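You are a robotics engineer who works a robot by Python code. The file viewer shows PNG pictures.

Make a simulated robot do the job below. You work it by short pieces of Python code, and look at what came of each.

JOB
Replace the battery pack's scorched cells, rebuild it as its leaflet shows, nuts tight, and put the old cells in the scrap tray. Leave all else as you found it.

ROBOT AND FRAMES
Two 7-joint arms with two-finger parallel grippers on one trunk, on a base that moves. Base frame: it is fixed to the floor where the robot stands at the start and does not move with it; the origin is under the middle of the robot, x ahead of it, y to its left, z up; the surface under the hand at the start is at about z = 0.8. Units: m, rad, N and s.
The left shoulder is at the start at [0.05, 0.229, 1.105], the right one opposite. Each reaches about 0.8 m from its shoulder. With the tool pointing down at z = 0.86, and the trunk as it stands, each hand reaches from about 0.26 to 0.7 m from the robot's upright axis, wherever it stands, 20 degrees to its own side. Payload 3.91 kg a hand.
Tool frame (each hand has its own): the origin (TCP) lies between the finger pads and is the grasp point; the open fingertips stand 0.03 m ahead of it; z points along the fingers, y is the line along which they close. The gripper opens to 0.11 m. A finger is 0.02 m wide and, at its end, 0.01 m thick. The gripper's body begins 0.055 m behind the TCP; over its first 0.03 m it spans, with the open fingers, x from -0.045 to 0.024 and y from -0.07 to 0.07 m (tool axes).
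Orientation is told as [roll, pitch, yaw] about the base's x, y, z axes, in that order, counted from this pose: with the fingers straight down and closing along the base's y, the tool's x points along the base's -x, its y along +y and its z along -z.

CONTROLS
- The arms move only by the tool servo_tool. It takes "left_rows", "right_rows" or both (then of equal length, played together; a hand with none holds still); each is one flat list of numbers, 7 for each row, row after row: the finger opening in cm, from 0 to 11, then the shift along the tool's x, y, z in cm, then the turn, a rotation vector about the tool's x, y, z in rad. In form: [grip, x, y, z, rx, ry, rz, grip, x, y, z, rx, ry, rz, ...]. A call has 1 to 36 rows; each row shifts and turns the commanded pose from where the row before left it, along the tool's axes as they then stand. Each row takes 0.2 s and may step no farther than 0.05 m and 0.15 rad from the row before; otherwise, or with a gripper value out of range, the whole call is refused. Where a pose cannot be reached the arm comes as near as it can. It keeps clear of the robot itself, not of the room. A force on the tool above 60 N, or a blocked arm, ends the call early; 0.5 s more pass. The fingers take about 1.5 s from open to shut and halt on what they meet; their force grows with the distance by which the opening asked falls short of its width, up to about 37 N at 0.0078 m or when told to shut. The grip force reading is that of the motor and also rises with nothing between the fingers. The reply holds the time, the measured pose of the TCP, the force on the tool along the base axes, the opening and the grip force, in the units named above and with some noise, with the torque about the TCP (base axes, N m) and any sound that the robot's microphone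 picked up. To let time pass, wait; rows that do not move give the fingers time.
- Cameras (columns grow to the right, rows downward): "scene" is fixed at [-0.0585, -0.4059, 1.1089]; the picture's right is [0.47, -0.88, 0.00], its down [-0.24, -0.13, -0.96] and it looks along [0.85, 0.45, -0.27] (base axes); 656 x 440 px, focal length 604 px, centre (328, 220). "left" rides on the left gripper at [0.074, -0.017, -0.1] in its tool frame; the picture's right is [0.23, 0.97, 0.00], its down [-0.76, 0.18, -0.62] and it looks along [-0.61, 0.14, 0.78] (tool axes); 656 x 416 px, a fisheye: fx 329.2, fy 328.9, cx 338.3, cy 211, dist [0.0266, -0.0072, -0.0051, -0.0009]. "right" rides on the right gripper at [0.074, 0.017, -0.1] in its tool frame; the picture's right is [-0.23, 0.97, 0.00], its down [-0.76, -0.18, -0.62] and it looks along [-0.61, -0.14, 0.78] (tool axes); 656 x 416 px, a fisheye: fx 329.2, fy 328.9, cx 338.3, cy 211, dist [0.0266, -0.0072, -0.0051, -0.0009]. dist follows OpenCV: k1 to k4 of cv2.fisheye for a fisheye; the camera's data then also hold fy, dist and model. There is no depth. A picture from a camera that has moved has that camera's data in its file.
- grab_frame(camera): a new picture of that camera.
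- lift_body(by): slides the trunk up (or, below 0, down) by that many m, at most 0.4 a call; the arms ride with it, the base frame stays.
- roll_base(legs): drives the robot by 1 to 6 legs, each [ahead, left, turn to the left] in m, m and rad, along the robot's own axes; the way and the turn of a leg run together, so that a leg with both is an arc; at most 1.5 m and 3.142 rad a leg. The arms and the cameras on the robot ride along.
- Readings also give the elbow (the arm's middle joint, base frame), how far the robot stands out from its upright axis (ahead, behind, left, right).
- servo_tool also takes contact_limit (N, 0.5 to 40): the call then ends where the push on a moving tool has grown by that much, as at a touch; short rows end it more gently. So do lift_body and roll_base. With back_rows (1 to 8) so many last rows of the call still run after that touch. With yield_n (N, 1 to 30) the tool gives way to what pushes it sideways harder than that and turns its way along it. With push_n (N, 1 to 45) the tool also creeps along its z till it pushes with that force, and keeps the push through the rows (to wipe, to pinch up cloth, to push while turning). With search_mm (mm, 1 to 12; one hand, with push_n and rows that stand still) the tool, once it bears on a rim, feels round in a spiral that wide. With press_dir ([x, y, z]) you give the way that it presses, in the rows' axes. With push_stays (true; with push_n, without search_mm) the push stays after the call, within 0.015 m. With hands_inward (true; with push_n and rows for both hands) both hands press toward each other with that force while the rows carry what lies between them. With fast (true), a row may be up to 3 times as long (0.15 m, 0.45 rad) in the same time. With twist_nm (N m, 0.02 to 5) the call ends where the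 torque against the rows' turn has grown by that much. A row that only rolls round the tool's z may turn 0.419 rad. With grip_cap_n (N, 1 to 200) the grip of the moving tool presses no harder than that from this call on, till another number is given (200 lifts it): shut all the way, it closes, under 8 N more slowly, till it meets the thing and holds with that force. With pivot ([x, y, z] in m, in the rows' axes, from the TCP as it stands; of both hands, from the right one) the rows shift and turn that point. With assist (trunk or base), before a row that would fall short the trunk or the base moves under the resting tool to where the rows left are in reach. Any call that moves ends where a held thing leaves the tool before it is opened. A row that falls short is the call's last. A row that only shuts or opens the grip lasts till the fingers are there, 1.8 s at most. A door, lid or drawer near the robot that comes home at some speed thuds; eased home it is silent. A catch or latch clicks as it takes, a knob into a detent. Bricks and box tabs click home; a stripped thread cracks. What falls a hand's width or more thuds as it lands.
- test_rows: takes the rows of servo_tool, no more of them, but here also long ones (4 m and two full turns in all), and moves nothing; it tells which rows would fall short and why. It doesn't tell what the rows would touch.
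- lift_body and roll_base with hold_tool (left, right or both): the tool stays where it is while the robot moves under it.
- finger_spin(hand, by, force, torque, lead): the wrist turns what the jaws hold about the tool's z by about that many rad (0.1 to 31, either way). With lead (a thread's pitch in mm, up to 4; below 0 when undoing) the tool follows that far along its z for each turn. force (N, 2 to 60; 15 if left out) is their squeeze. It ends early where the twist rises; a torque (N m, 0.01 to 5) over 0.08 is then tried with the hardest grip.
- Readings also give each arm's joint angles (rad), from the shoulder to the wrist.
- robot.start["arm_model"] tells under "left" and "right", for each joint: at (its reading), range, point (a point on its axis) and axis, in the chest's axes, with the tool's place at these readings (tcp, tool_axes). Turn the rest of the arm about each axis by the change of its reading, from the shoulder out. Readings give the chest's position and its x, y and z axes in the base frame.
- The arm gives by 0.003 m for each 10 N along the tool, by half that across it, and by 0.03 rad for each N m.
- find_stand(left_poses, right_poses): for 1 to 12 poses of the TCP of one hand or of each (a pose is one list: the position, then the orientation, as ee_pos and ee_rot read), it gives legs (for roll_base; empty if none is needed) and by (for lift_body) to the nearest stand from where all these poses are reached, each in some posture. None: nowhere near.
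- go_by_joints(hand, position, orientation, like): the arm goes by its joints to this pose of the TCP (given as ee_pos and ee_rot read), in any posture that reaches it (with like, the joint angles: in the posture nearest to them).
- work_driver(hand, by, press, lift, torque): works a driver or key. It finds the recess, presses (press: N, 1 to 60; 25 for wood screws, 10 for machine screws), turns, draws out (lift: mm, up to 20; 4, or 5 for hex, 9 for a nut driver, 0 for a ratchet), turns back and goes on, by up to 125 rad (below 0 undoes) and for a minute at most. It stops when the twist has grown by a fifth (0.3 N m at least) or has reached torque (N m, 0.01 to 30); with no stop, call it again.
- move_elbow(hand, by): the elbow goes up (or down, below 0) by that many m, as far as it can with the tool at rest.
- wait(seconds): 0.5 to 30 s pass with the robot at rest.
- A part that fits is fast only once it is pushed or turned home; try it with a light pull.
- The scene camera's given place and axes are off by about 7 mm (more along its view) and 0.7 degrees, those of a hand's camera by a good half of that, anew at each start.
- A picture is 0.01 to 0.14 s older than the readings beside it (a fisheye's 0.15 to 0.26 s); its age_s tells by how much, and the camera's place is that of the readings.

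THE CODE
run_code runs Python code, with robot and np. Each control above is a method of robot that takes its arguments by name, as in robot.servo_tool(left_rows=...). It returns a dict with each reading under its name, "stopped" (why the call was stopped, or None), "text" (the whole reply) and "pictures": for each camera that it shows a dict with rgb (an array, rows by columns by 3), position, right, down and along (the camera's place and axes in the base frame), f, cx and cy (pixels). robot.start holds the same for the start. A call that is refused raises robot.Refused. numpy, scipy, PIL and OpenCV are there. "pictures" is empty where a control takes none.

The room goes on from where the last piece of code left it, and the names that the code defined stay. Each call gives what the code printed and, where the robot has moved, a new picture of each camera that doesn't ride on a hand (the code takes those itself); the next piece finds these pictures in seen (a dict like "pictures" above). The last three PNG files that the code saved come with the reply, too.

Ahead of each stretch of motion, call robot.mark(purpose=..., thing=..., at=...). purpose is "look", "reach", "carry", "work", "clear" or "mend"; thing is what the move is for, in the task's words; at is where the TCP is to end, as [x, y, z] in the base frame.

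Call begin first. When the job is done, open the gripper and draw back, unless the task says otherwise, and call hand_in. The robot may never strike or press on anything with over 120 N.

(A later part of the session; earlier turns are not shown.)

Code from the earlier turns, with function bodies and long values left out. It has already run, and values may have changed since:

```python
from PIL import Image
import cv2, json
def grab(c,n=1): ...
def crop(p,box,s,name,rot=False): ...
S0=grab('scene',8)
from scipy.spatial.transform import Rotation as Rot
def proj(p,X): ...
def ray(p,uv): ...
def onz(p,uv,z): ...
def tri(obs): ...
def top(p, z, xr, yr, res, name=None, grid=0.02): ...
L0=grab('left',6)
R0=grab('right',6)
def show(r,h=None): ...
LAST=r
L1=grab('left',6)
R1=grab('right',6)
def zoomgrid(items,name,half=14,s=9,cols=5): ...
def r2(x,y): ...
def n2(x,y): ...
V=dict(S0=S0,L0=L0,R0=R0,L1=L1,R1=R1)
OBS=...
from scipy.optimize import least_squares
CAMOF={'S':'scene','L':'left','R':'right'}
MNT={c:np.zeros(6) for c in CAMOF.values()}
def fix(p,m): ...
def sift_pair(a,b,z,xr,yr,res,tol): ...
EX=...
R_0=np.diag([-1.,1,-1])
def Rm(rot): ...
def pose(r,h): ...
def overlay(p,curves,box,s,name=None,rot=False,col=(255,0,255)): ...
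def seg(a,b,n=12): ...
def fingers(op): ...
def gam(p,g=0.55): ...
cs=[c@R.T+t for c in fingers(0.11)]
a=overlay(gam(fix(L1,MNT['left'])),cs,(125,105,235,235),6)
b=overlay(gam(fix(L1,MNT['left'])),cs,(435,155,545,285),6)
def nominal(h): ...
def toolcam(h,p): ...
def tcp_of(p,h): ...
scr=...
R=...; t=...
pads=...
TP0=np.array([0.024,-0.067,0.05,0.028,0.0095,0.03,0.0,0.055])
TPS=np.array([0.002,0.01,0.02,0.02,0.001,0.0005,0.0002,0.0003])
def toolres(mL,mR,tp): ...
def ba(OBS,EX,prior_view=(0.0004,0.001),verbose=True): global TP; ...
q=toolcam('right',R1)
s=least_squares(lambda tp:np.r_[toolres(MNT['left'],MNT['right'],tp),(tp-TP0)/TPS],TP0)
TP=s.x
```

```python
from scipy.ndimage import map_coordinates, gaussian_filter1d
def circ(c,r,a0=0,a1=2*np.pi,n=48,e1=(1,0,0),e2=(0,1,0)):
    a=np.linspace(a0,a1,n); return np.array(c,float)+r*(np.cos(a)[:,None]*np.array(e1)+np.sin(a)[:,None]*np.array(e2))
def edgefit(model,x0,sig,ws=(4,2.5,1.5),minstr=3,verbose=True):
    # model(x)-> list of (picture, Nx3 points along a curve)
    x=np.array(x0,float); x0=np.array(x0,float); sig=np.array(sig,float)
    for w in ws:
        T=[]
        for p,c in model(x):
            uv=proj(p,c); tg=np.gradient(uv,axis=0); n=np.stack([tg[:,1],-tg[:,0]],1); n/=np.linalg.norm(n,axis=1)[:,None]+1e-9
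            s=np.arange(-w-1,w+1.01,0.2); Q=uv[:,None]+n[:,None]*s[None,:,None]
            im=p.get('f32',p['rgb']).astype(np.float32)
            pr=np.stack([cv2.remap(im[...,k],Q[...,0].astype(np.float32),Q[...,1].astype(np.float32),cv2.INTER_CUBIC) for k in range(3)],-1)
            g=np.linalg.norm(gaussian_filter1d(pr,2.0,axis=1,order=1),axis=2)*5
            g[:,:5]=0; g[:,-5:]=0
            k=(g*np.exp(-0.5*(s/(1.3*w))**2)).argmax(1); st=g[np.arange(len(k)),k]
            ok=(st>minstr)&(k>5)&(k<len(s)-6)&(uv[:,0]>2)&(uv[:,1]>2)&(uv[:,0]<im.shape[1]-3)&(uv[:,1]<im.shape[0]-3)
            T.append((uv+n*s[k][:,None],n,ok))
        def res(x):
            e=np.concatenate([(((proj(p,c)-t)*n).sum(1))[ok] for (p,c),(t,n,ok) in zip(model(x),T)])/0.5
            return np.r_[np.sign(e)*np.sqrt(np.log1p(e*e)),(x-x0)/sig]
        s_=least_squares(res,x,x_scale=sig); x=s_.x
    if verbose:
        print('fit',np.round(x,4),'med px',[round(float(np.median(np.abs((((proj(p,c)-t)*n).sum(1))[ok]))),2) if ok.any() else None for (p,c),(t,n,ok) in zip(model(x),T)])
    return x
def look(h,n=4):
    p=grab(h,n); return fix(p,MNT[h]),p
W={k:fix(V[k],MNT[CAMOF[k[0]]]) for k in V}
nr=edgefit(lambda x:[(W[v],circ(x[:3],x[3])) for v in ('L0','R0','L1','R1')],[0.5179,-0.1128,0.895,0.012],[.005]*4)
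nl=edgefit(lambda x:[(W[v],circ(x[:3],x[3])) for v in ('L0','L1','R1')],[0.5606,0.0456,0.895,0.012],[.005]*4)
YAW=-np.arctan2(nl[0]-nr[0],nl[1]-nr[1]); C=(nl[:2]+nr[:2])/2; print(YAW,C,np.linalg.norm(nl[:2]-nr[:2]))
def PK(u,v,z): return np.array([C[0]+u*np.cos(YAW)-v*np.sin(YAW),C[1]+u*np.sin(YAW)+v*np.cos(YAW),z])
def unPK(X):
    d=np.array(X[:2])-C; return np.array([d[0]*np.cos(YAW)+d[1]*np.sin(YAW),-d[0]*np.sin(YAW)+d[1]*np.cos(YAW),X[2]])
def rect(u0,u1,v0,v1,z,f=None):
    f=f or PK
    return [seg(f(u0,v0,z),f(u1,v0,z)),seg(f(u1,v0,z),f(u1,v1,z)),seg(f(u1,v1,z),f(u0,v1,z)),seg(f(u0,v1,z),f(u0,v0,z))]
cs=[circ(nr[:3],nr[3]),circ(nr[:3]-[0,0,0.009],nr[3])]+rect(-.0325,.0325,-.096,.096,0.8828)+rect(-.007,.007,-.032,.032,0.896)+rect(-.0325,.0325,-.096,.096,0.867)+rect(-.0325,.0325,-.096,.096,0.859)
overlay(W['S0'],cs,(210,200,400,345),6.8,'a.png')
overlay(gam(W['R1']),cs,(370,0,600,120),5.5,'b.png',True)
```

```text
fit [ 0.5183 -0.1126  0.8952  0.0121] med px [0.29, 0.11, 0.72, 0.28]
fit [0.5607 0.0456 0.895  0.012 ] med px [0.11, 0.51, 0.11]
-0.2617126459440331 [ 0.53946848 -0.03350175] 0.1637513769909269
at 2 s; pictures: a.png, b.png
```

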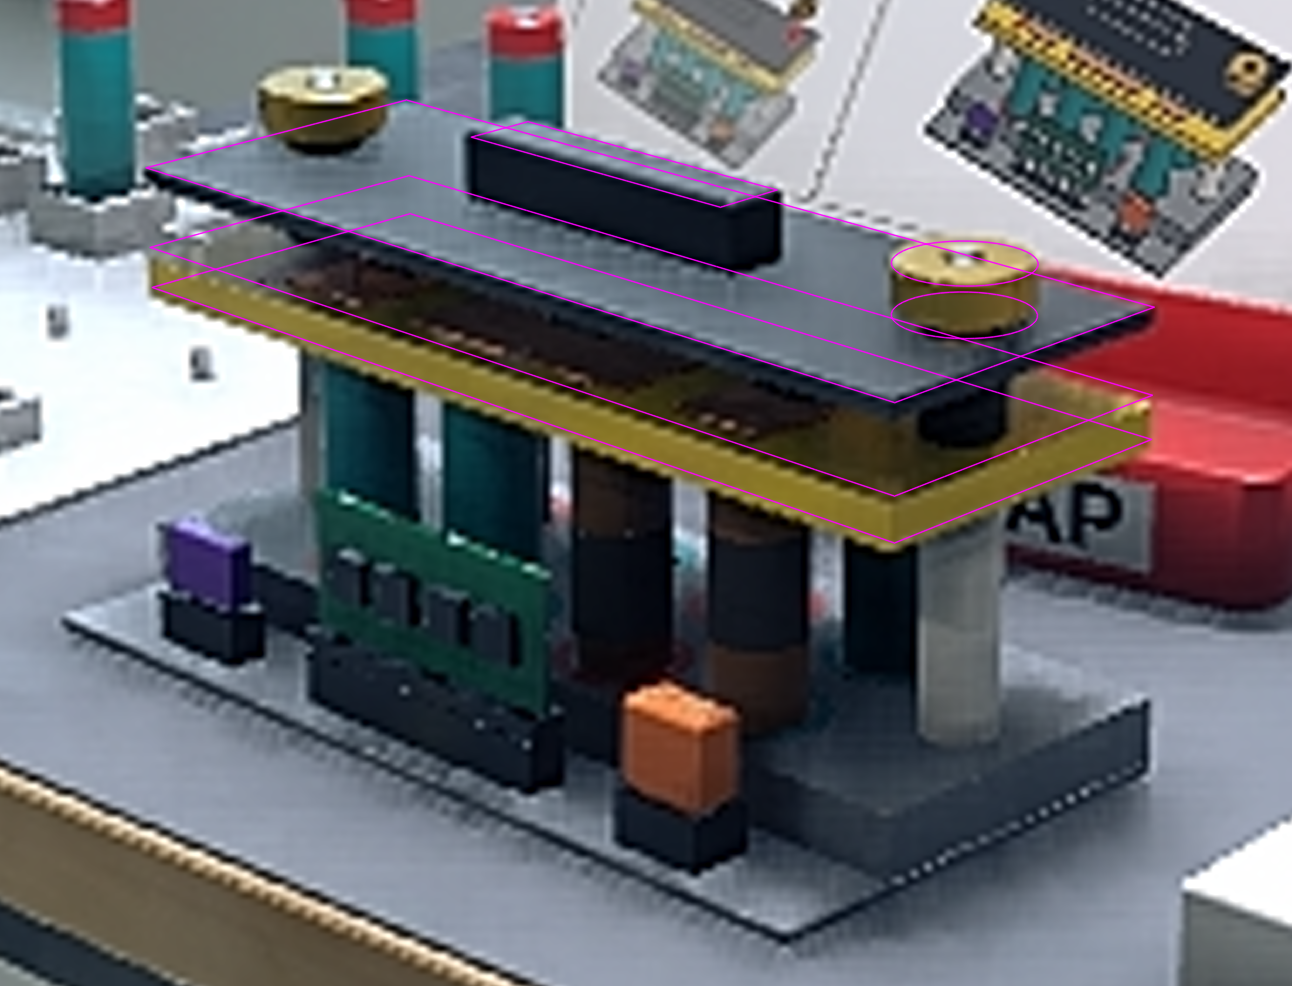

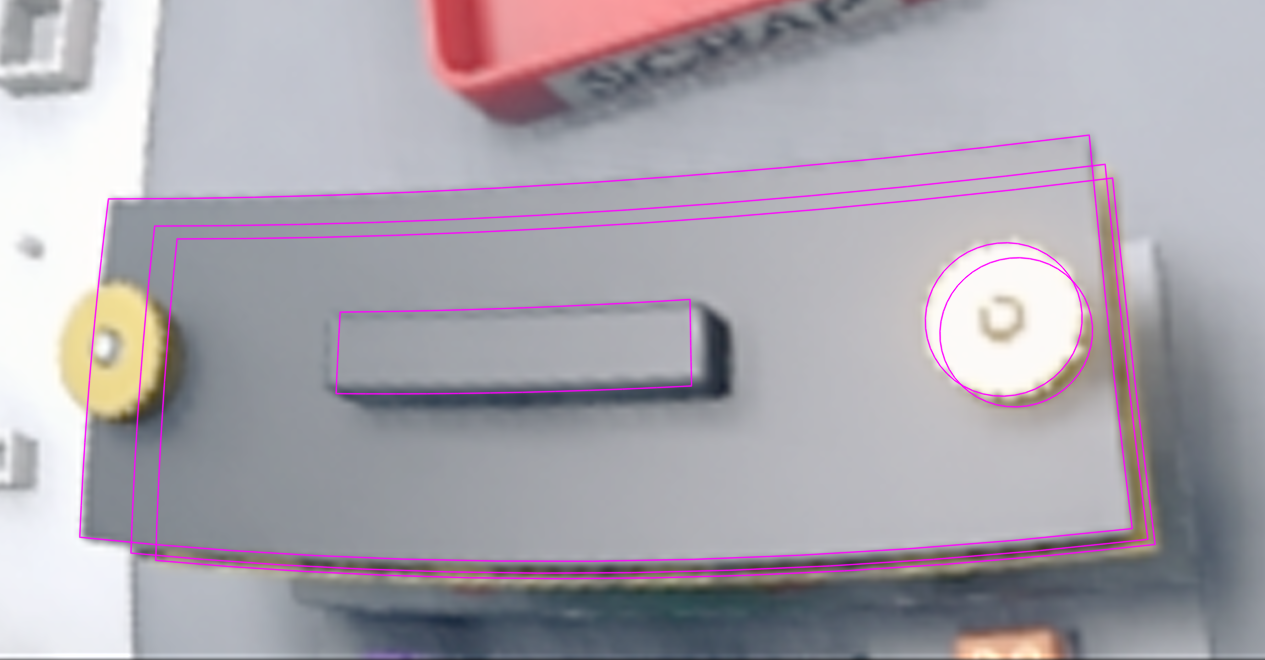

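```python
from scipy.spatial.transform import Slerp
def Y(yaw,roll=0,pitch=0): return Rm([roll,pitch,yaw])
def eul(R): return Rot.from_matrix(R@R_0.T).as_euler('xyz')
CMD={}; GRIP={'left':11.,'right':11.}
for h,p in (('left',L1),('right',R1)):
    t,R=tcp_of(p,h); t2,R2=pose(LAST,h); CMD[h]=((t+t2)/2,Rot.from_matrix([R,R2]).mean().as_matrix())
def dense(h,wps,blend=0.03):
    # wps: (pos,R,grip); corners rounded
    P=[CMD[h][0]]+[np.array(w[0],float) for w in wps]; Rs=[CMD[h][1]]; G=[GRIP[h]]
    for w in wps:
        Rs.append(Rs[-1] if len(w)<2 or w[1] is None else w[1]); G.append(G[-1] if len(w)<3 or w[2] is None else w[2])
    n=len(P); s=np.linspace(0,n-1,200*(n-1)+1); P=np.array(P)
    X=np.stack([np.interp(s,np.arange(n),P[:,k]) for k in range(3)],1)
    for i in range(1,n-1):
        la,lb=np.linalg.norm(P[i]-P[i-1]),np.linalg.norm(P[i+1]-P[i])
        if min(la,lb)<1e-4: continue
        b=min(blend,0.5*la,0.5*lb); fa,fb=b/la,b/lb
        m=(s>=i-fa)&(s<=i+fb); tt=np.where(s[m]<i,0.5*(s[m]-i+fa)/fa,0.5+0.5*(s[m]-i)/fb)[:,None]
        A=P[i]+(P[i-1]-P[i])*fa; B=P[i]+(P[i+1]-P[i])*fb
        X[m]=(1-tt)**2*A+2*tt*(1-tt)*P[i]+tt**2*B
    return X,Slerp(np.arange(n),Rot.from_matrix(Rs))(s),np.interp(s,np.arange(n),G)
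def timing(d,step,turn):
    X,Q,G=d; c=np.maximum(np.linalg.norm(np.diff(X,axis=0),axis=1)/step,(Q[:-1].inv()*Q[1:]).magnitude()/turn)+1e-7
    return np.r_[0,np.cumsum(c)]
def sample(d,T,N=None,ramp=2.0):
    L=T[-1]; N0=max(2,int(np.ceil(L+min(ramp,L)*0.9))); N=max(N or 0,N0)
    rp=min(ramp,N/2); k=np.arange(N)+0.5; v=np.minimum(1,np.minimum(k,N-k)/rp); f=np.cumsum(v)/v.sum()*L
    I=np.clip(np.searchsorted(T,f-1e-9),0,len(T)-1); I[-1]=len(T)-1
    return [(d[0][i],d[1][int(i)].as_matrix(),float(d[2][i])) for i in I]
def torows(h,poses):
    p,R=CMD[h]; rows=[]
    for q,S,g in poses:
        rows+=[round(float(np.clip(g,0,11)),3)]+[float(a) for a in R.T@(q-p)*100]+[float(a) for a in Rot.from_matrix(R.T@S).as_rotvec()]; p,R=q,S
    return rows
def plan(left=None,right=None,step=0.042,turn=0.13,blend=0.03,delay=None,tail=0,sync=True):
    D={h:dense(h,w,blend) for h,w in (('left',left),('right',right)) if w is not None}
    T={h:timing(d,step,turn) for h,d in D.items()}; delay=delay or {}
    N=max(len(sample(D[h],T[h]))+delay.get(h,0) for h in D); out={}
    for h in D:
        ps=[(CMD[h][0],CMD[h][1],GRIP[h])]*delay.get(h,0)+sample(D[h],T[h],N-delay.get(h,0) if sync else None)
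        out[h]=ps+[ps[-1]]*(N-len(ps)+tail)
    return out
def run(pl,test=False,quiet=False,**kw):
    global LAST
    if test:
        r=robot.test_rows(**{h+'_rows':torows(h,ps) for h,ps in pl.items()}); print(r['text']); return r
    N=len(next(iter(pl.values())))
    for a in range(0,N,36):
        r=robot.servo_tool(**{h+'_rows':torows(h,ps[a:a+36]) for h,ps in pl.items()},**kw); LAST=r
        for h,ps in pl.items():
            q,S,g=ps[a:a+36][-1]; CMD[h]=(q,S); GRIP[h]=g
        if r['stopped']: break
    for h in pl:
        t,R=pose(r,h)
        if not quiet: print(h,'pos',t,'rot',r[h+'_ee_rot'],'err mm',((t-CMD[h][0])*1e3).round(1),'mrad',(Rot.from_matrix(R@CMD[h][1].T).as_rotvec()*1e3).round(0),'F',r[h+'_ft_force'],'T',r[h+'_ft_torque'],'open',r[h+'_opening'],'gf',r[h+'_grip_force'],'q',r[h+'_joint angles'])
        if r['stopped'] or 'push_n' in kw or 'yield_n' in kw: CMD[h]=(t,R)
    extra=[l for l in r['text'].split('\n') if not l.startswith(('left_','right_','trunk travel','robot x','stands out','chest '))]
    if not quiet or r['stopped']: print(N,'rows; stopped:',r['stopped'],extra)
    return r
def go(left=None,right=None,step=0.042,turn=0.13,blend=0.03,delay=None,tail=0,sync=True,**kw):
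    return run(plan(left,right,step,turn,blend,delay,tail,sync),**kw)
tgt=[nr[0],nr[1],0.948]
go(right=[(tgt,Y(-1.0),4.2)],test=True)
robot.mark(purpose='reach',thing='right nut',at=[float(a) for a in tgt])
go(right=[([nr[0],nr[1]-0.004,0.985],Y(-0.9),4.8),(tgt,Y(-1.0),4.2)])
R2w,R2=look('right'); V['R2']=R2
print(tcp_of(R2,'right')[0],eul(tcp_of(R2,'right')[1]))
t,R=CMD['right']
overlay(gam(R2w,0.7),[circ(nr[:3],nr[3]),circ(nl[:3],nl[3])]+rect(-.0325,.0325,-.096,.096,0.8828)+[c@R.T+t for c in fingers(0.042)],(0,0,656,416),2,'a.png',True)
overlay(gam(R2w,0.7),[circ(nr[:3],nr[3]),circ(nl[:3],nl[3])]+rect(-.0325,.0325,-.096,.096,0.8828)+[c@R.T+t for c in fingers(0.042)],(240,90,440,230),6,'b.png',True);
```

```text
every row is in reach
right pos [ 0.5199 -0.1136  0.9495] rot [-0.005, -0.005, -0.999] err mm [ 1.6 -1.   1.5] mrad [-7.  2.  1.] F [0.7, -0.5, -0.9] T [0.05, -0.01, 0.02] open 0.0422 gf 0.0 q [1.721, 0.45, -1.627, 1.897, -1.44, 1.545, -0.899]
9 rows; stopped: None ['t: 4.3', "right joints allow a turn about the tool's z of: [4.363, -2.094]"]
[ 0.51943477 -0.1141984   0.94936411] [-0.00531043 -0.00366117 -1.00003372]
at 4 s; pictures: scene, a.png, b.png
```

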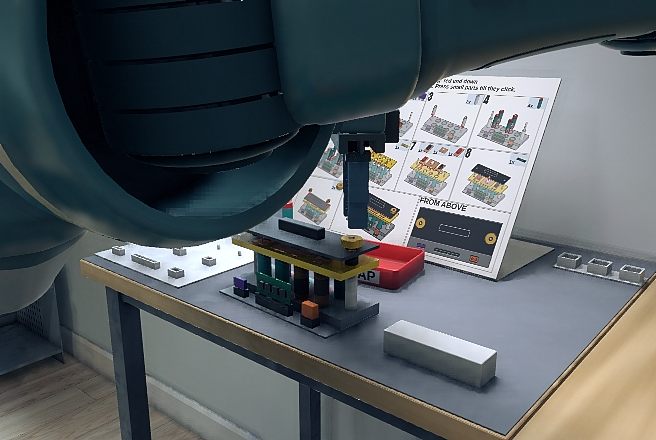

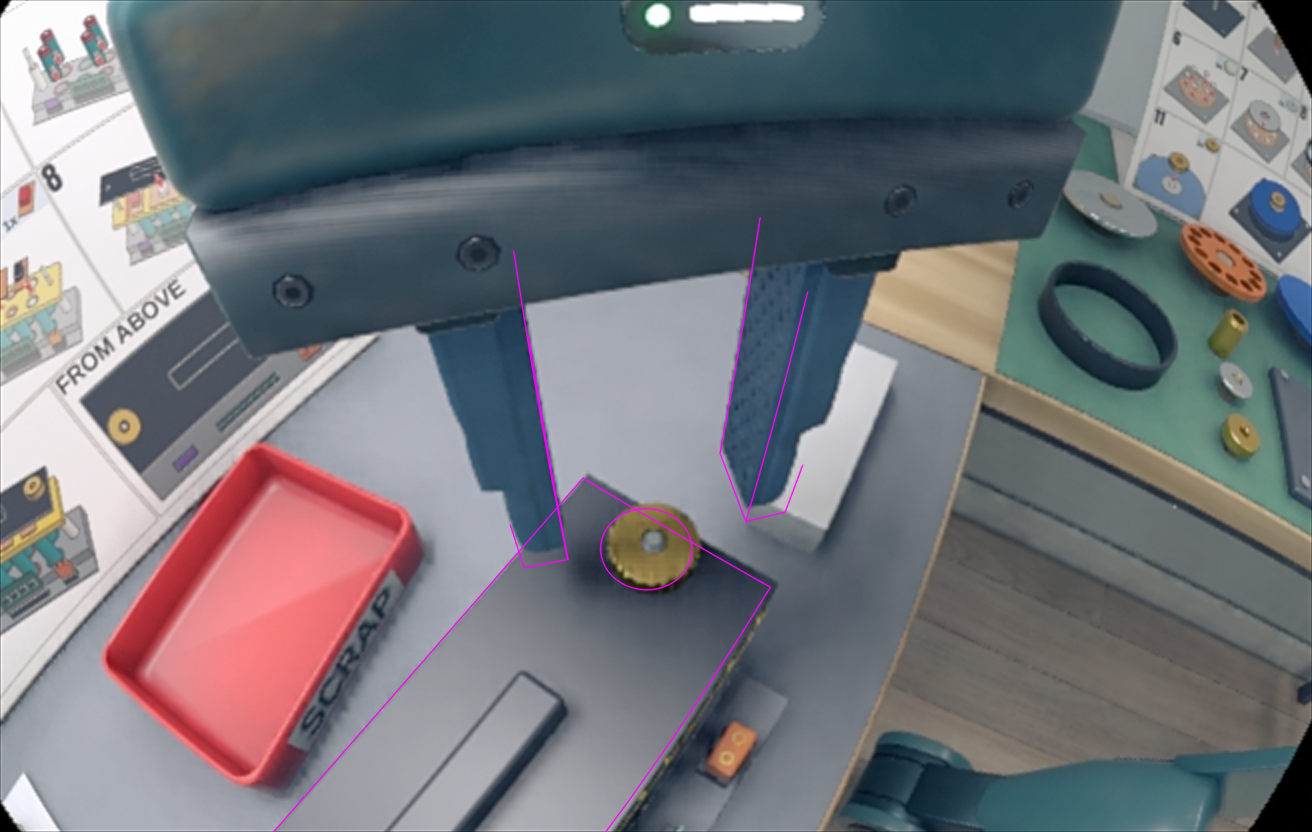

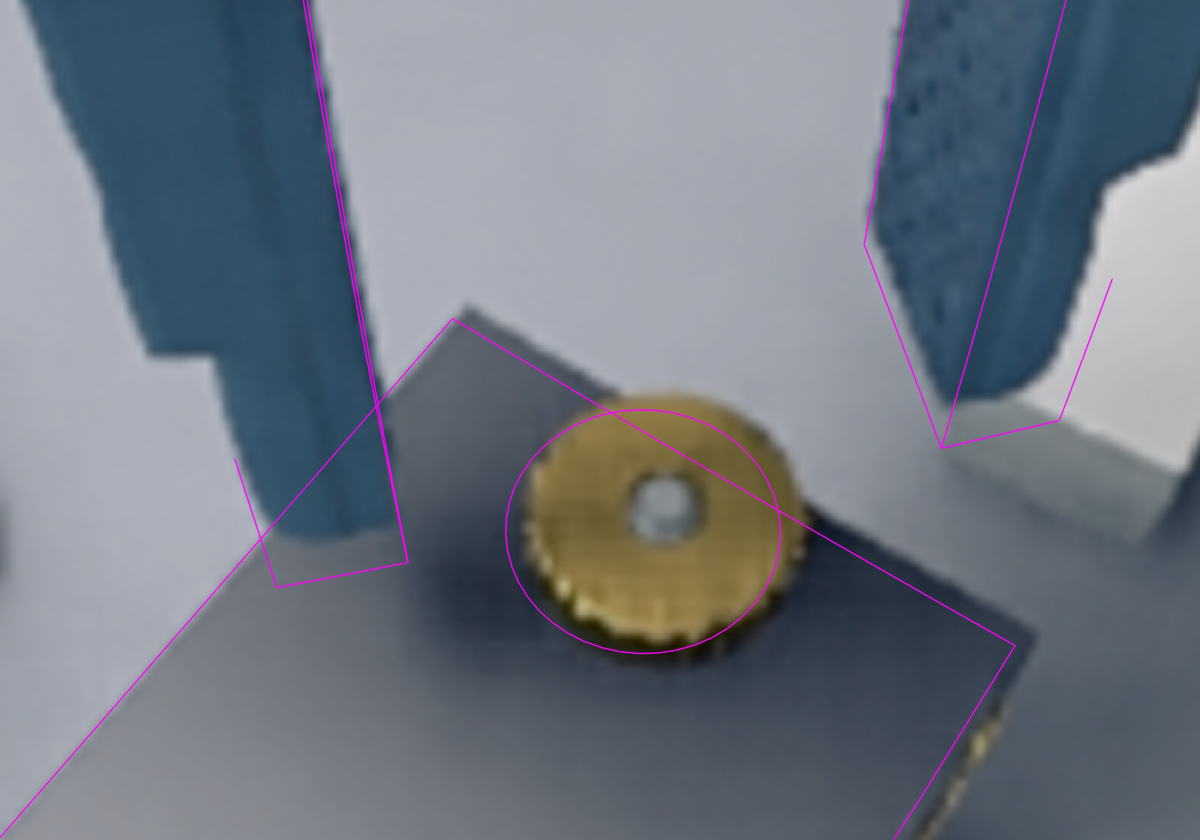

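```python
R2bw,R2b=look('right')
print(R2b['position'],R2['position'],R2b['age_s'],R2['age_s'])
f=lambda p:edgefit(lambda x:[(p,circ([x[0],x[1],0.895],x[2]))],[nr[0],nr[1]-0.002,0.012],[.005]*3,ws=(5,3,1.5))
f(R2w); f(R2bw)
L2w,L2=look('left'); S2w,S2=look('scene')
print(L2['position'],L1['position'])
t,R=tcp_of(R2b,'right')
cs=[circ(nr[:3],nr[3])]+rect(-.0325,.0325,-.096,.096,0.8828)+[c@R.T+t for c in fingers(0.0422)]
overlay(gam(R2bw,0.7),cs,(240,90,440,230),6,'a.png',True)
overlay(gam(S2w,0.7),cs,(310,150,410,260),8,'b.png')
overlay(gam(L2w,0.7),cs,(20,0,220,140),6,'c.png',True);
```

```text
[ 0.4947 -0.0423  1.049 ] [ 0.4947 -0.0423  1.049 ] 0.203 0.203
fit [ 0.517  -0.1149  0.0123] med px [0.29]
fit [ 0.517  -0.1149  0.0123] med px [0.27]
[0.4795 0.0825 1.1963] [0.4791 0.0824 1.1962]
at 4 s; pictures: a.png, b.png, c.png
```

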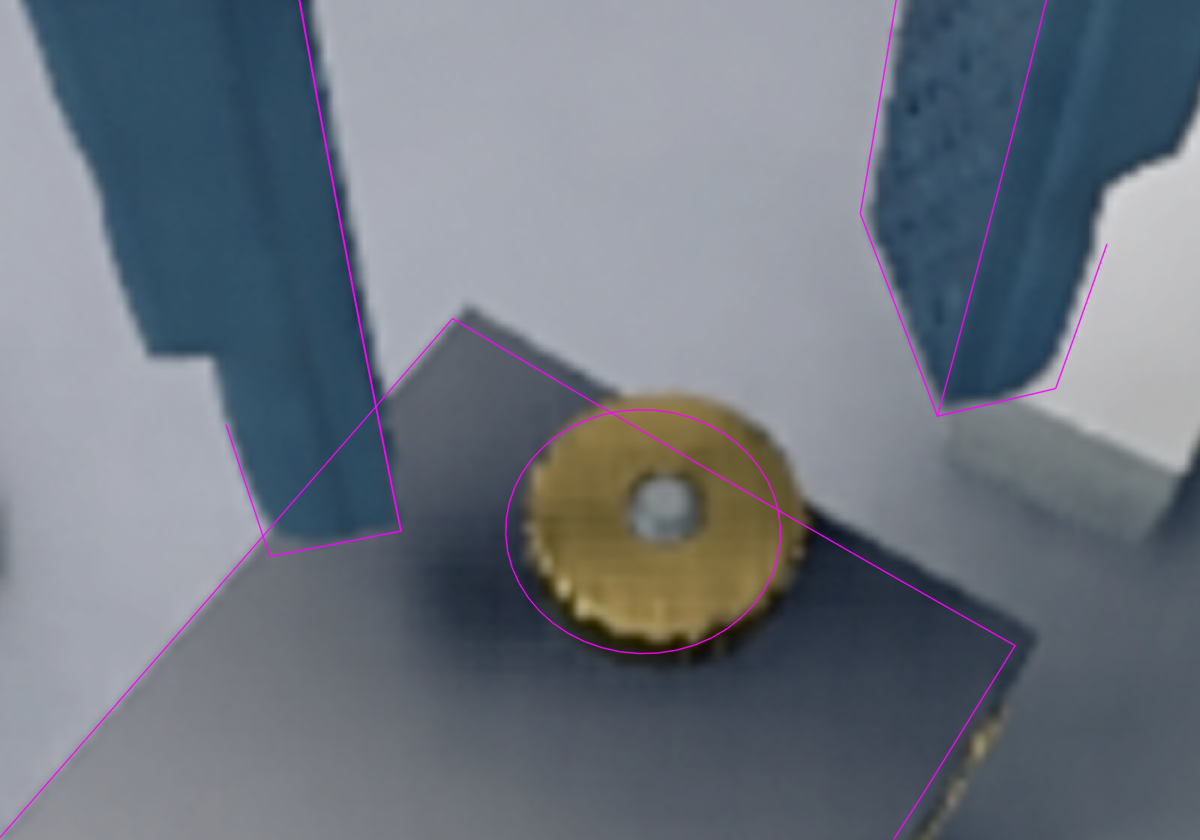

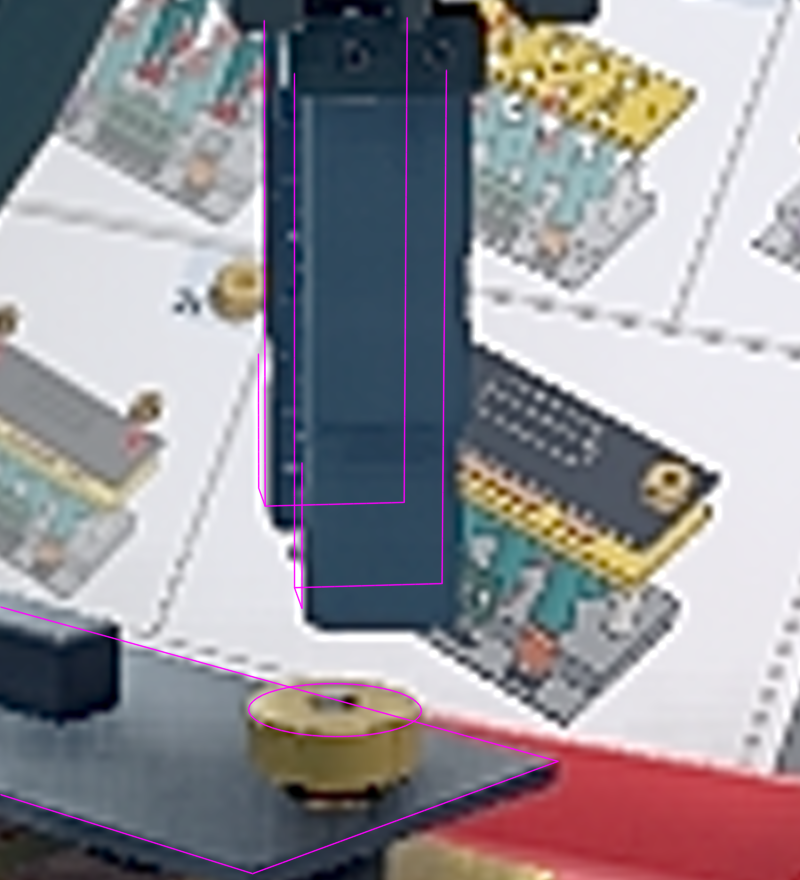

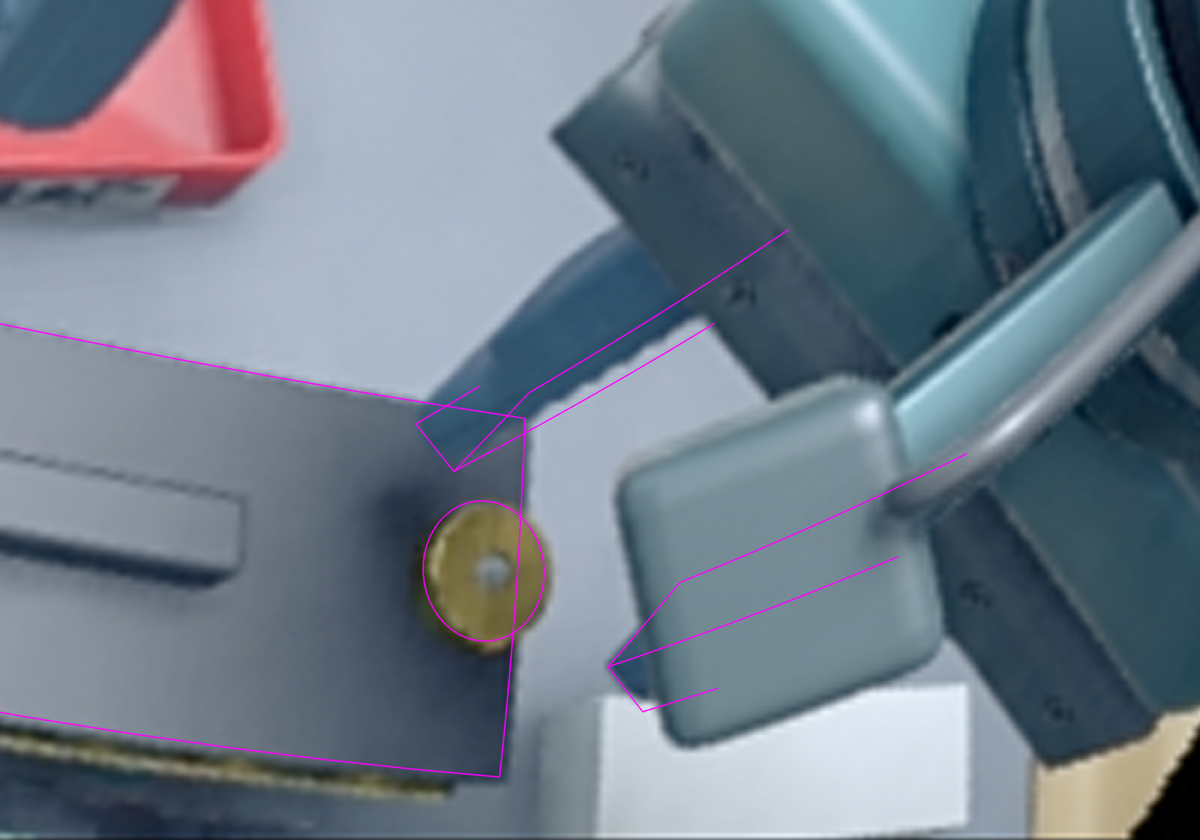

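```python
def rz(x,y,box,s): # pixel from a rotated overlay
    return (box[2]-0.5-(x+0.5)/s, box[3]-0.5-(y+0.5)/s)
def nz(x,y,box,s): return (box[0]-0.5+(x+0.5)/s, box[1]-0.5+(y+0.5)/s)
bx=(240,90,440,230)
OBS['nutR']['R2']=rz(665,505,bx,6); OBS['covBR']['R2']=rz(468,304,bx,6); OBS['covFR']['R2']=rz(1037,632,bx,6)
OBS['blockFL']['R2']=r2(826,530); OBS['blockFR']['R2']=r2(897,361)
V['S2']=S2
OBS['tableFR']=dict(S0=n2(1014,866),R0=n2(356,187),R1=r2(955,789),R2=r2(981,374))
OBS['leafBR']=dict(S0=n2(993,557),L1=r2(1041,492),R1=r2(578,414))
OBS['leafBL']=dict(L1=r2(533,380),R1=r2(88,484))
OBS['sp1']=dict(S0=nz(1170,153,(120,180),7),L1=r2(597,416),R1=r2(95,503))
OBS['sp2']=dict(S0=nz(1021,121,(120,180),7),L1=r2(526,404),R1=r2(48,514))
OBS['sp3']=dict(S0=nz(727,127,(120,180),7),L1=r2(431,449),R0=n2(1179,478))
OBS['faTL']=dict(S0=nz(628,661,(280,60),4.5),R2=r2(80,404))
OBS['faBL']=dict(R2=r2(160,499),R1=r2(377,432))
del OBS['faTL'],OBS['faBL']
OBS['lnL']=dict(S0=nz(633,733,(280,60),4.5),L1=r2(896,393),R1=r2(366,372),R2=r2(124,427))
OBS['lnR']=dict(S0=nz(948,804,(280,60),4.5),R1=r2(531,347))
OBS['ringnut']=dict(R0=n2(39,170),R1=r2(1277,709),R2=r2(1112,201))
it=[(f'{k} {v}',V[v],uv) for k,o in OBS.items() for v,uv in o.items() if v=='R2' or k in('tableFR','leafBR','leafBL','sp1','sp2','sp3','lnL','lnR','ringnut')]
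print([i[0] for i in it])
zoomgrid(it[:18],'a.png',half=11,cols=6); zoomgrid(it[18:],'b.png',half=11,cols=6)
```

```text
['nutR R2', 'blockFR R2', 'blockFL R2', 'covFR R2', 'covBR R2', 'tableFR S0', 'tableFR R0', 'tableFR R1', 'tableFR R2', 'leafBR S0', 'leafBR L1', 'leafBR R1', 'leafBL L1', 'leafBL R1', 'sp1 S0', 'sp1 L1', 'sp1 R1', 'sp2 S0', 'sp2 L1', 'sp2 R1', 'sp3 S0', 'sp3 L1', 'sp3 R0', 'lnL S0', 'lnL L1', 'lnL R1', 'lnL R2', 'lnR S0', 'lnR R1', 'ringnut R0', 'ringnut R1', 'ringnut R2']
at 4 s; pictures: a.png, b.png
```

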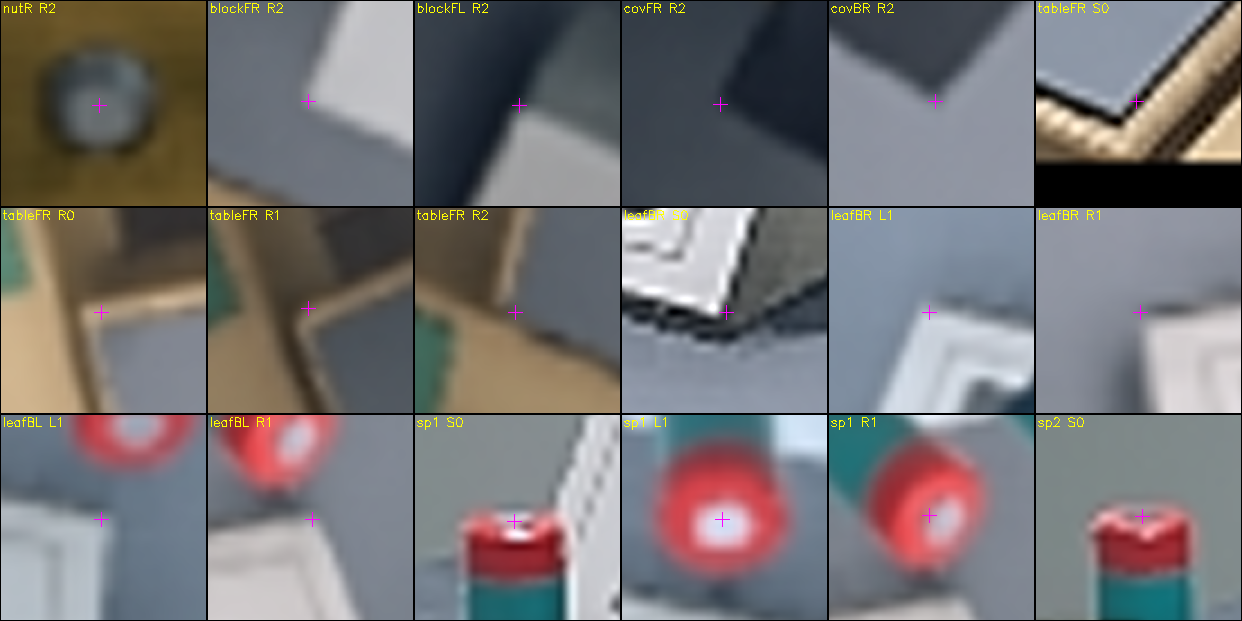

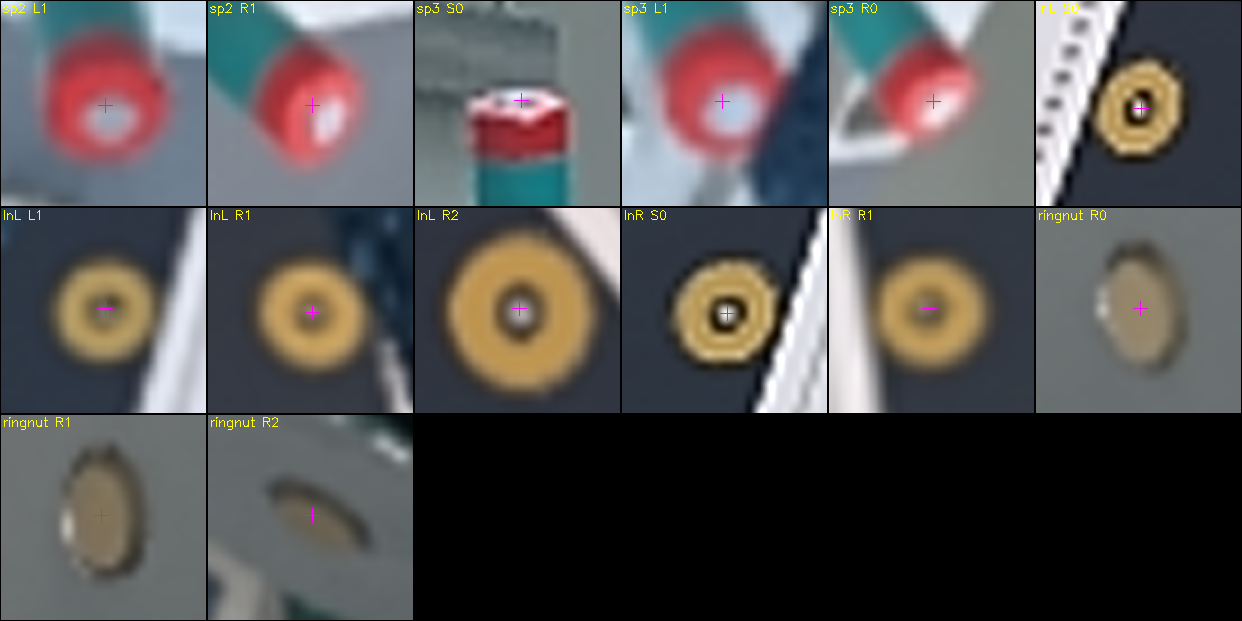

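```python
cor={('nutR','R2'):(-2,10),('blockFR','R2'):(-3,0),('blockFL','R2'):(0,-2),('covFR','R2'):(2,0),('covBR','R2'):(0,-1),
('tableFR','S0'):(-17,14),('tableFR','R0'):(-6,10),('tableFR','R1'):(-6,17),('tableFR','R2'):(-2,-1),
('leafBR','S0'):(-7,6),('leafBR','L1'):(-7,-9),('leafBR','R1'):(2,5),('leafBL','L1'):(12,-6),('leafBL','R1'):(2,-9),
('sp1','S0'):(1,-2),('sp1','L1'):(0,7),('sp1','R1'):(16,2),('sp2','S0'):(0,0),('sp2','L1'):(5,11),('sp2','R1'):(16,12),
('sp3','S0'):(-2,-1),('sp3','L1'):(7,6),('sp3','R0'):(2,6),('lnL','S0'):(-1,0),('lnL','L1'):(0,3),('lnL','R1'):(0,3),('lnL','R2'):(2,4),
('lnR','S0'):(0,0),('lnR','R1'):(5,3),('ringnut','R0'):(3,0),('ringnut','R1'):(5,-3),('ringnut','R2'):(4,4)}
for (k,v),d in cor.items(): OBS[k][v]=(OBS[k][v][0]+d[0]/9,OBS[k][v][1]+d[1]/9)
t2,Rr2=tcp_of(R2,'right'); t2=(t2+pose(LAST,'right')[0])/2
bs=(310,150)
KP=[('scene',S0,t2+Rr2@[0.0097,0.0211,0.03],nz(272,526,bs,8),0.7),('scene',S0,t2+Rr2@[0,-0.0211-0.008,0.03],nz(380,631,bs,8),0.6)]
_toolres=toolres
import inspect
def ba2(OBS,EX,prior_view=(0.0005,0.0012),verbose=True):
    global TP
    obs=list(OBS.values())+EX; names=list(OBS); vs=sorted({v for o in obs for v in o}); cams=['scene','left','right']
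    def mk(x): return {v:fix(V[v],x[6*cams.index(CAMOF[v[0]]):][:6]+x[26+6*i:][:6]) for i,v in enumerate(vs)}
    loc=[{v:ray(dict(V[v],right=np.array([1,0,0.]),down=np.array([0,1,0.]),along=np.array([0,0,1.])),uv) for v,uv in o.items()} for o in obs]
    n=len(obs)
    def pts(W):
        A=np.zeros((n,3,3)); b=np.zeros((n,3))
        for v in vs:
            I,D=idx[v],dirs[v]; d=D@np.stack([W[v]['right'],W[v]['down'],W[v]['along']])
            M=np.eye(3)-d[:,:,None]*d[:,None,:]; w=wt[v][:,None,None]
            A[I]+=M*w; b[I]+=(M*w)@W[v]['position']
        return np.linalg.solve(A,b[...,None])[...,0]
    idx={v:np.array([i for i,o in enumerate(obs) if v in o]) for v in vs}
    dirs={v:np.array([loc[i][v] for i in idx[v]]) for v in vs}; uvs={v:np.array([obs[i][v] for i in idx[v]]) for v in vs}
    wt={v:np.ones(len(idx[v])) for v in vs}
    X=pts({v:V[v] for v in vs})
    wt={v:(V[v]['f']/np.linalg.norm(X[idx[v]]-V[v]['position'],axis=1))**2/1e6 for v in vs}
    sig=np.r_[[.005,.005,.008],[.009]*3,([.003]*3+[.005]*3)*2,TPS,np.concatenate([([prior_view[0]]*3+[prior_view[1]]*3) if v[0]!='S' else [1e-5]*6 for v in vs])]
    mu=np.zeros(len(sig)); mu[18:26]=TP0
    def kp(x): return np.concatenate([(proj(fix(p,x[6*cams.index(c):][:6]),Xk)-uv)/sg for c,p,Xk,uv,sg in KP])
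    def res(x):
        W=mk(x); X=pts(W)
        e=np.concatenate([((proj(W[v],X[idx[v]])-uvs[v])/np.where(idx[v]<len(names),0.35,0.8)[:,None]).ravel() for v in vs]+[toolres(x[6:12],x[12:18],x[18:26])])
        e=np.sign(e)*np.sqrt(4*np.log1p(e*e/4))
        return np.r_[e,kp(x),(x-mu)/sig]
    x0=mu.copy(); x0[:18]=np.concatenate([MNT[c] for c in cams]); x0[18:26]=TP
    s=least_squares(res,x0,x_scale=sig,max_nfev=40)
    W=mk(s.x); X=pts(W); Cv=np.linalg.inv(s.jac.T@s.jac); TP=s.x[18:26]
    for i,c in enumerate(cams):
        MNT[c]=s.x[6*i:6*i+6]; print(c,np.round(MNT[c]*1e3,1),'+-',np.round(np.sqrt(np.diag(Cv))[6*i:6*i+6]*1e3,1))
    print('tool',TP.round(4),toolres(MNT['left'],MNT['right'],TP).round(1),'kp',kp(s.x).round(1))
    for i,v in enumerate(vs): print(v,(s.x[26+6*i:][:6]*1e3).round(1))
    if verbose:
      for i,k in enumerate(names): print(k,np.round(X[i],4),{v:np.round(proj(W[v],X[i])-obs[i][v],1).tolist() for v in obs[i]})
    return W,dict(zip(names,X))
W,PT=ba2(OBS,EX)
```

```text
scene [-7.6  5.2  2.7 -4.7 -8.7 -0.5] +- [1.3 1.7 1.7 2.5 1.9 2. ]
left [-2.   1.4 -2.1  0.   1.8  2.7] +- [0.2 0.4 0.6 1.8 1.4 1.1]
right [ 2.7 -2.3 -7.5 -4.6 -1.7  4.8] +- [0.3 0.4 0.6 1.6 1.5 1.2]
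tool [ 0.0229 -0.0631  0.0454  0.0249  0.0094  0.0298  0.0001  0.0554] [ 0.   0.2 -0.3 -0.  -0.5 -0.4  0.5 -0.1  1.   0.1  0.7  0.9 -0.1  0.5
 -0.1 -0.2  0.3  0.2 -0.4 -0.2 -0.2  0.1  0.   0.3 -0.4  0.   0.7 -1.6
  0.1 -0.2  0.5  0.2] kp [ 0.   0.4  0.2 -1.3]
L0 [-0.7  0.2 -0.2 -0.3 -0.8 -0.6]
L1 [ 0.3 -0.4 -0.4  0.8  0.2  0.9]
R0 [-0.   0.2  0.5 -0.3 -0.5 -0.1]
R1 [-0.2  0.2 -0.6 -0.2  0.5 -0.3]
R2 [ 0.5 -0.4 -0.  -0.2 -0.4  0.3]
S0 [-0.  0.  0. -0. -0.  0.]
nutR [ 0.5167 -0.1126  0.9005] {'S0': [0.2, -0.2], 'L0': [-0.1, 0.4], 'R0': [-0.2, 0.1], 'L1': [-0.1, -0.2], 'R1': [-0.1, 0.1], 'R2': [-0.0, -0.4]}
nutL [0.5592 0.0452 0.9   ] {'S0': [0.1, 0.0], 'L0': [0.1, 0.2], 'L1': [-0.1, -0.0], 'R1': [-0.0, -0.2]}
blockFR [ 0.4412 -0.2832  0.825 ] {'S0': [-0.2, 0.0], 'L0': [0.4, -0.1], 'R0': [0.1, 0.3], 'L1': [0.2, 0.1], 'R1': [-0.6, -0.0], 'R2': [-0.0, 0.1]}
blockBR [ 0.4743 -0.2897  0.8249] {'S0': [0.2, -0.2], 'R0': [0.2, -0.1], 'L1': [0.3, 0.1], 'R1': [-0.3, -0.2]}
blockBL [ 0.4959 -0.183   0.8251] {'S0': [0.0, 0.1], 'L0': [-0.2, -0.1], 'R0': [0.3, -0.2], 'L1': [-0.3, 0.2], 'R1': [0.1, 0.1]}
blockFL [ 0.4627 -0.1761  0.8252] {'S0': [0.0, 0.0], 'L0': [-0.1, 0.1], 'R0': [0.2, -0.2], 'R1': [-0.0, -0.2], 'R2': [0.2, 0.2]}
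matFR [0.4932 0.1294 0.8018] {'S0': [-0.1, -0.1], 'L0': [-0.1, -0.1], 'R0': [0.0, -0.2], 'L1': [-0.0, 0.3]}
covFR [ 0.482  -0.1172  0.8866] {'S0': [0.1, -0.0], 'L0': [-0.3, -0.4], 'R0': [-0.1, 0.3], 'L1': [0.0, -0.3], 'R1': [0.0, -0.0], 'R2': [0.2, -0.2]}
covBR [ 0.5445 -0.1339  0.8871] {'S0': [-0.2, -0.0], 'L0': [0.3, 0.4], 'R0': [-0.2, -0.3], 'L1': [-0.1, -0.3], 'R1': [-0.1, 0.1], 'R2': [0.1, 0.1]}
covFL [0.5312 0.0671 0.8863] {'S0': [0.3, 0.8], 'L0': [0.0, 0.4], 'R0': [0.1, 0.2], 'L1': [-0.5, 0.2], 'R1': [0.6, -0.7]}
tableFR [ 0.3829 -0.32    0.7994] {'S0': [-0.1, 0.3], 'R0': [-0.3, 0.4], 'R1': [0.5, 0.3], 'R2': [-0.6, 0.0]}
leafBR [ 0.7153 -0.231   0.8042] {'S0': [0.0, -0.1], 'L1': [0.2, -0.2], 'R1': [-0.0, 0.1]}
leafBL [0.8189 0.1752 0.8022] {'L1': [-0.1, 0.2], 'R1': [-0.0, -0.3]}
sp1 [0.736  0.113  0.8668] {'S0': [-0.1, -0.1], 'L1': [0.1, -0.2], 'R1': [-0.1, 0.3]}
sp2 [0.746  0.1612 0.8663] {'S0': [-0.0, -0.0], 'L1': [0.0, 0.0], 'R1': [-0.1, -0.1]}
sp3 [0.7062 0.2179 0.867 ] {'S0': [-0.0, 0.0], 'L1': [-0.1, 0.1], 'R0': [0.1, -0.1]}
lnL [ 0.7764 -0.0995  0.8499] {'S0': [0.0, -0.1], 'L1': [0.2, 0.1], 'R1': [0.2, -0.1], 'R2': [-0.2, 0.2]}
lnR [ 0.7482 -0.2123  0.8495] {'S0': [-0.1, 0.0], 'R1': [-0.1, 0.1]}
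ringnut [ 0.2569 -0.5512  0.8255] {'R0': [0.2, 0.0], 'R1': [-0.3, -0.1], 'R2': [0.2, 0.0]}
at 4 s; pictures: none, as the robot has not moved
```

```python
nr=edgefit(lambda x:[(W[v],circ(x[:3],x[3])) for v in ('L0','R0','L1','R1','R2')],[0.5167,-0.1126,0.899,0.012],[.005]*4)
nl=edgefit(lambda x:[(W[v],circ(x[:3],x[3])) for v in ('L0','L1','R1')],[0.5592,0.0452,0.899,0.012],[.005]*4)
YAW=-np.arctan2(nl[0]-nr[0],nl[1]-nr[1]); C=(nl[:2]+nr[:2])/2; print(YAW,C,np.linalg.norm(nl[:2]-nr[:2]))
def meas(h,p=None):
    p=p or robot.grab_frame(camera=h)['pictures'][h]
    t,R=tcp_of(p,h); t2,R2_=pose(LAST,h)
    return (t+t2)/2,Rot.from_matrix([R,R2_]).mean().as_matrix()
def sync(h,p=None):
    t,R=meas(h,p); d=t-CMD[h][0]; CMD[h]=(t,R); print('sync',h,t.round(4),eul(R).round(4),'d mm',(d*1e3).round(1))
def view(h,n=3):
    # calibrated picture, placed by the mean of both pose readings
    p=grab(h,n); t,R=meas(h,p); tn,B=nominal(h); Bw=R@B
    q=dict(p,position=t+R@tn,right=Bw[:,0],down=Bw[:,1],along=Bw[:,2]); w=fix(q,MNT[h]); w['tcp']=(t,R); w['raw']=q
    return w
def fcurves(w,op): 
    t,R=w['tcp']; return [c@R.T+t for c in fingers(op)]
sync('right',R2)
tgt=[nr[0],nr[1],0.9195]
robot.mark(purpose='reach',thing='right nut',at=[float(a) for a in tgt])
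go(right=[(tgt,Y(-1.0),3.6)],step=0.012,contact_limit=6)
R3=view('right'); print(R3['tcp'][0],eul(R3['tcp'][1]))
edgefit(lambda x:[(R3,circ([x[0],x[1],nr[2]],x[2]))],[nr[0],nr[1],0.012],[.005]*3,ws=(5,3,1.5))
overlay(gam(R3,0.7),[circ(nr[:3],nr[3])]+fcurves(R3,0.036),(240,110,440,250),6,'a.png',True);
```

```text
fit [ 0.5169 -0.1124  0.8992  0.012 ] med px [0.1, 0.1, 0.29, 0.29, 0.12]
fit [0.5592 0.0451 0.899  0.012 ] med px [0.11, 0.28, 0.11]
-0.2625686819985265 [ 0.53807765 -0.03364951] 0.1631001709241664
sync right [ 0.5197 -0.1139  0.9494] [-0.0052 -0.0043 -0.9995] d mm [ 1.4 -1.3  1.4]
right pos [ 0.5164 -0.1118  0.9185] rot [0.001, 0.001, -0.998] err mm [-0.5  0.6 -1. ] mrad [ 1. -0.  2.] F [-0.6, 0.4, 0.0] T [0.0, -0.02, 0.02] open 0.036 gf 0.1 q [1.665, 0.454, -1.663, 1.913, -1.508, 1.492, -0.887]
5 rows; stopped: None ['t: 6.4', "right joints allow a turn about the tool's z of: [3.84, -2.094]"]
[ 0.51723182 -0.11200358  0.91856496] [ 1.46240184e-03  7.48967769e-04 -9.98001216e-01]
fit [ 0.5161 -0.1121  0.0121] med px [0.12]
at 6 s; pictures: scene, a.png
```

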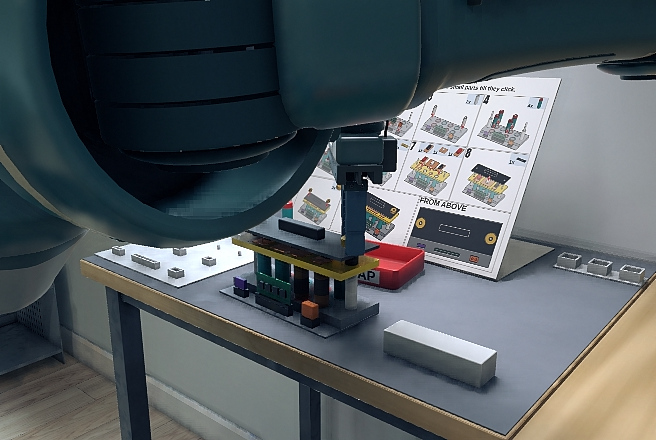

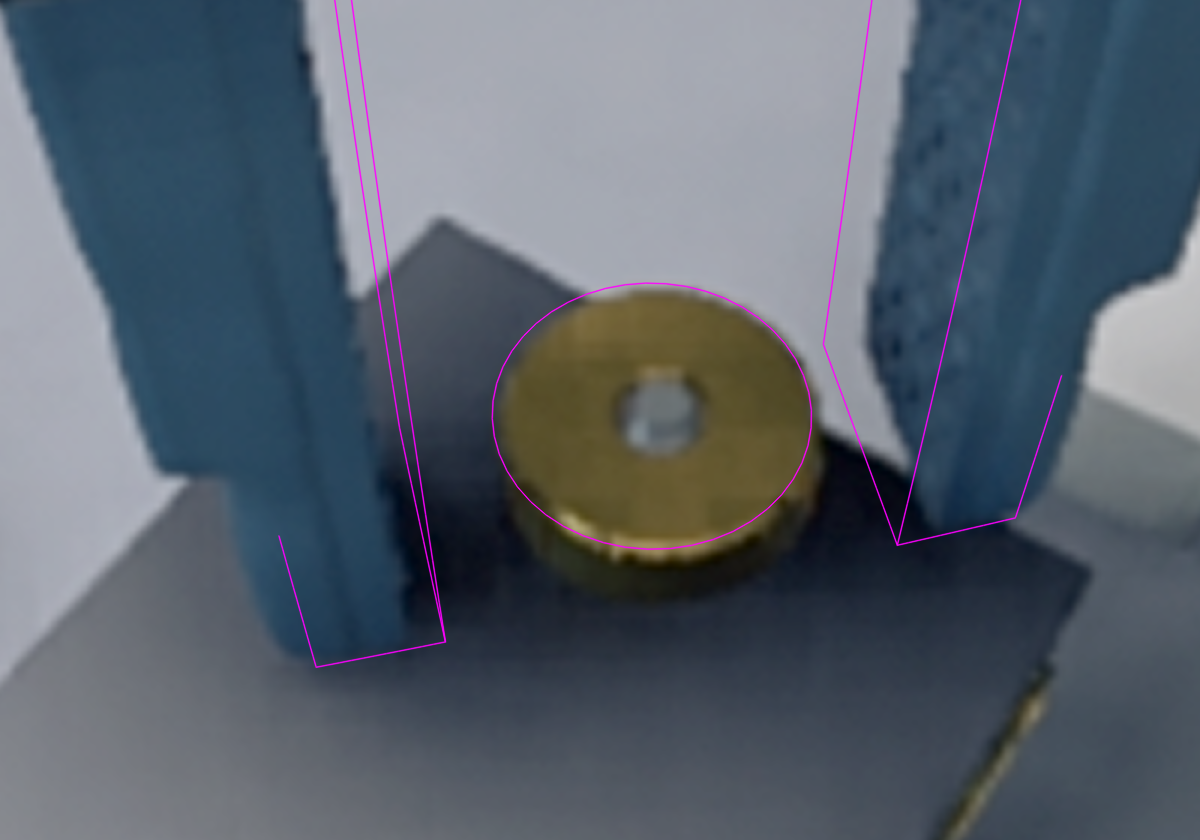

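```python
def dense(h,wps,blend=0.03):
    P=[CMD[h][0]]+[np.array(w[0],float) for w in wps]; Rs=[CMD[h][1]]; G=[GRIP[h]]
    for w in wps:
        Rs.append(Rs[-1] if len(w)<2 or w[1] is None else w[1]); G.append(G[-1] if len(w)<3 or w[2] is None else w[2])
    n=len(P); s=np.linspace(0,n-1,200*(n-1)+1); P=np.array(P)
    X=np.stack([np.interp(s,np.arange(n),P[:,k]) for k in range(3)],1)
    for i in range(1,n-1):
        la,lb=np.linalg.norm(P[i]-P[i-1]),np.linalg.norm(P[i+1]-P[i])
        if min(la,lb)<1e-4: continue
        b=min(blend,0.5*la,0.5*lb); fa,fb=b/la,b/lb
        m=(s>=i-fa)&(s<=i+fb); tt=np.where(s[m]<i,0.5*(s[m]-i+fa)/fa,0.5+0.5*(s[m]-i)/fb)[:,None]
        A=P[i]+(P[i-1]-P[i])*fa; B=P[i]+(P[i+1]-P[i])*fb
        X[m]=(1-tt)**2*A+2*tt*(1-tt)*P[i]+tt**2*B
    return X,Slerp(np.arange(n),Rot.from_matrix(Rs))(s),np.array(G)[np.clip(np.ceil(s-1e-9).astype(int),1,n-1)]
def grip(h,g,n=1,**kw):
    return run({h:[(CMD[h][0],CMD[h][1],g)]*n},**kw)
robot.mark(purpose='work',thing='right nut',at=[float(a) for a in CMD['right'][0]])
grip('right',0,2)
go(right=[(CMD['right'][0],Y(-0.85))],turn=0.05,tail=2,twist_nm=0.9)
L3=view('left'); R4=view('right')
cs=[circ(nl[:3],nl[3])]+rect(-.0325,.0325,-.0955,.0955,0.8867)
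overlay(gam(L3,0.7),cs,(100,0,360,140),5,'a.png',True)
overlay(gam(R4,0.7),cs+fcurves(R4,LAST['right_opening']),(240,110,440,250),6,'b.png',True);
```

```text
right pos [ 0.5159 -0.1121  0.9186] rot [-0.001, 0.001, -0.998] err mm [-1.   0.3 -0.9] mrad [0. 1. 2.] F [-2.2, -2.3, -0.5] T [-0.05, 0.06, -0.03] open 0.0223 gf 37.2 q [1.667, 0.454, -1.663, 1.915, -1.506, 1.494, -0.887]
2 rows; stopped: None ['t: 7.2', "right joints allow a turn about the tool's z of: [3.84, -2.094]"]
right pos [ 0.516  -0.112   0.9186] rot [0.0, -0.001, -0.856] err mm [-0.9  0.4 -0.9] mrad [-1. -1. -6.] F [1.0, -3.4, -0.3] T [0.0, 0.04, -0.07] open 0.0223 gf 37.2 q [1.662, 0.454, -1.658, 1.915, -1.51, 1.499, -1.028]
7 rows; stopped: None ['t: 8.7', "right joints allow a turn about the tool's z of: [4.014, -1.92]"]
at 9 s; pictures: scene, a.png, b.png
```

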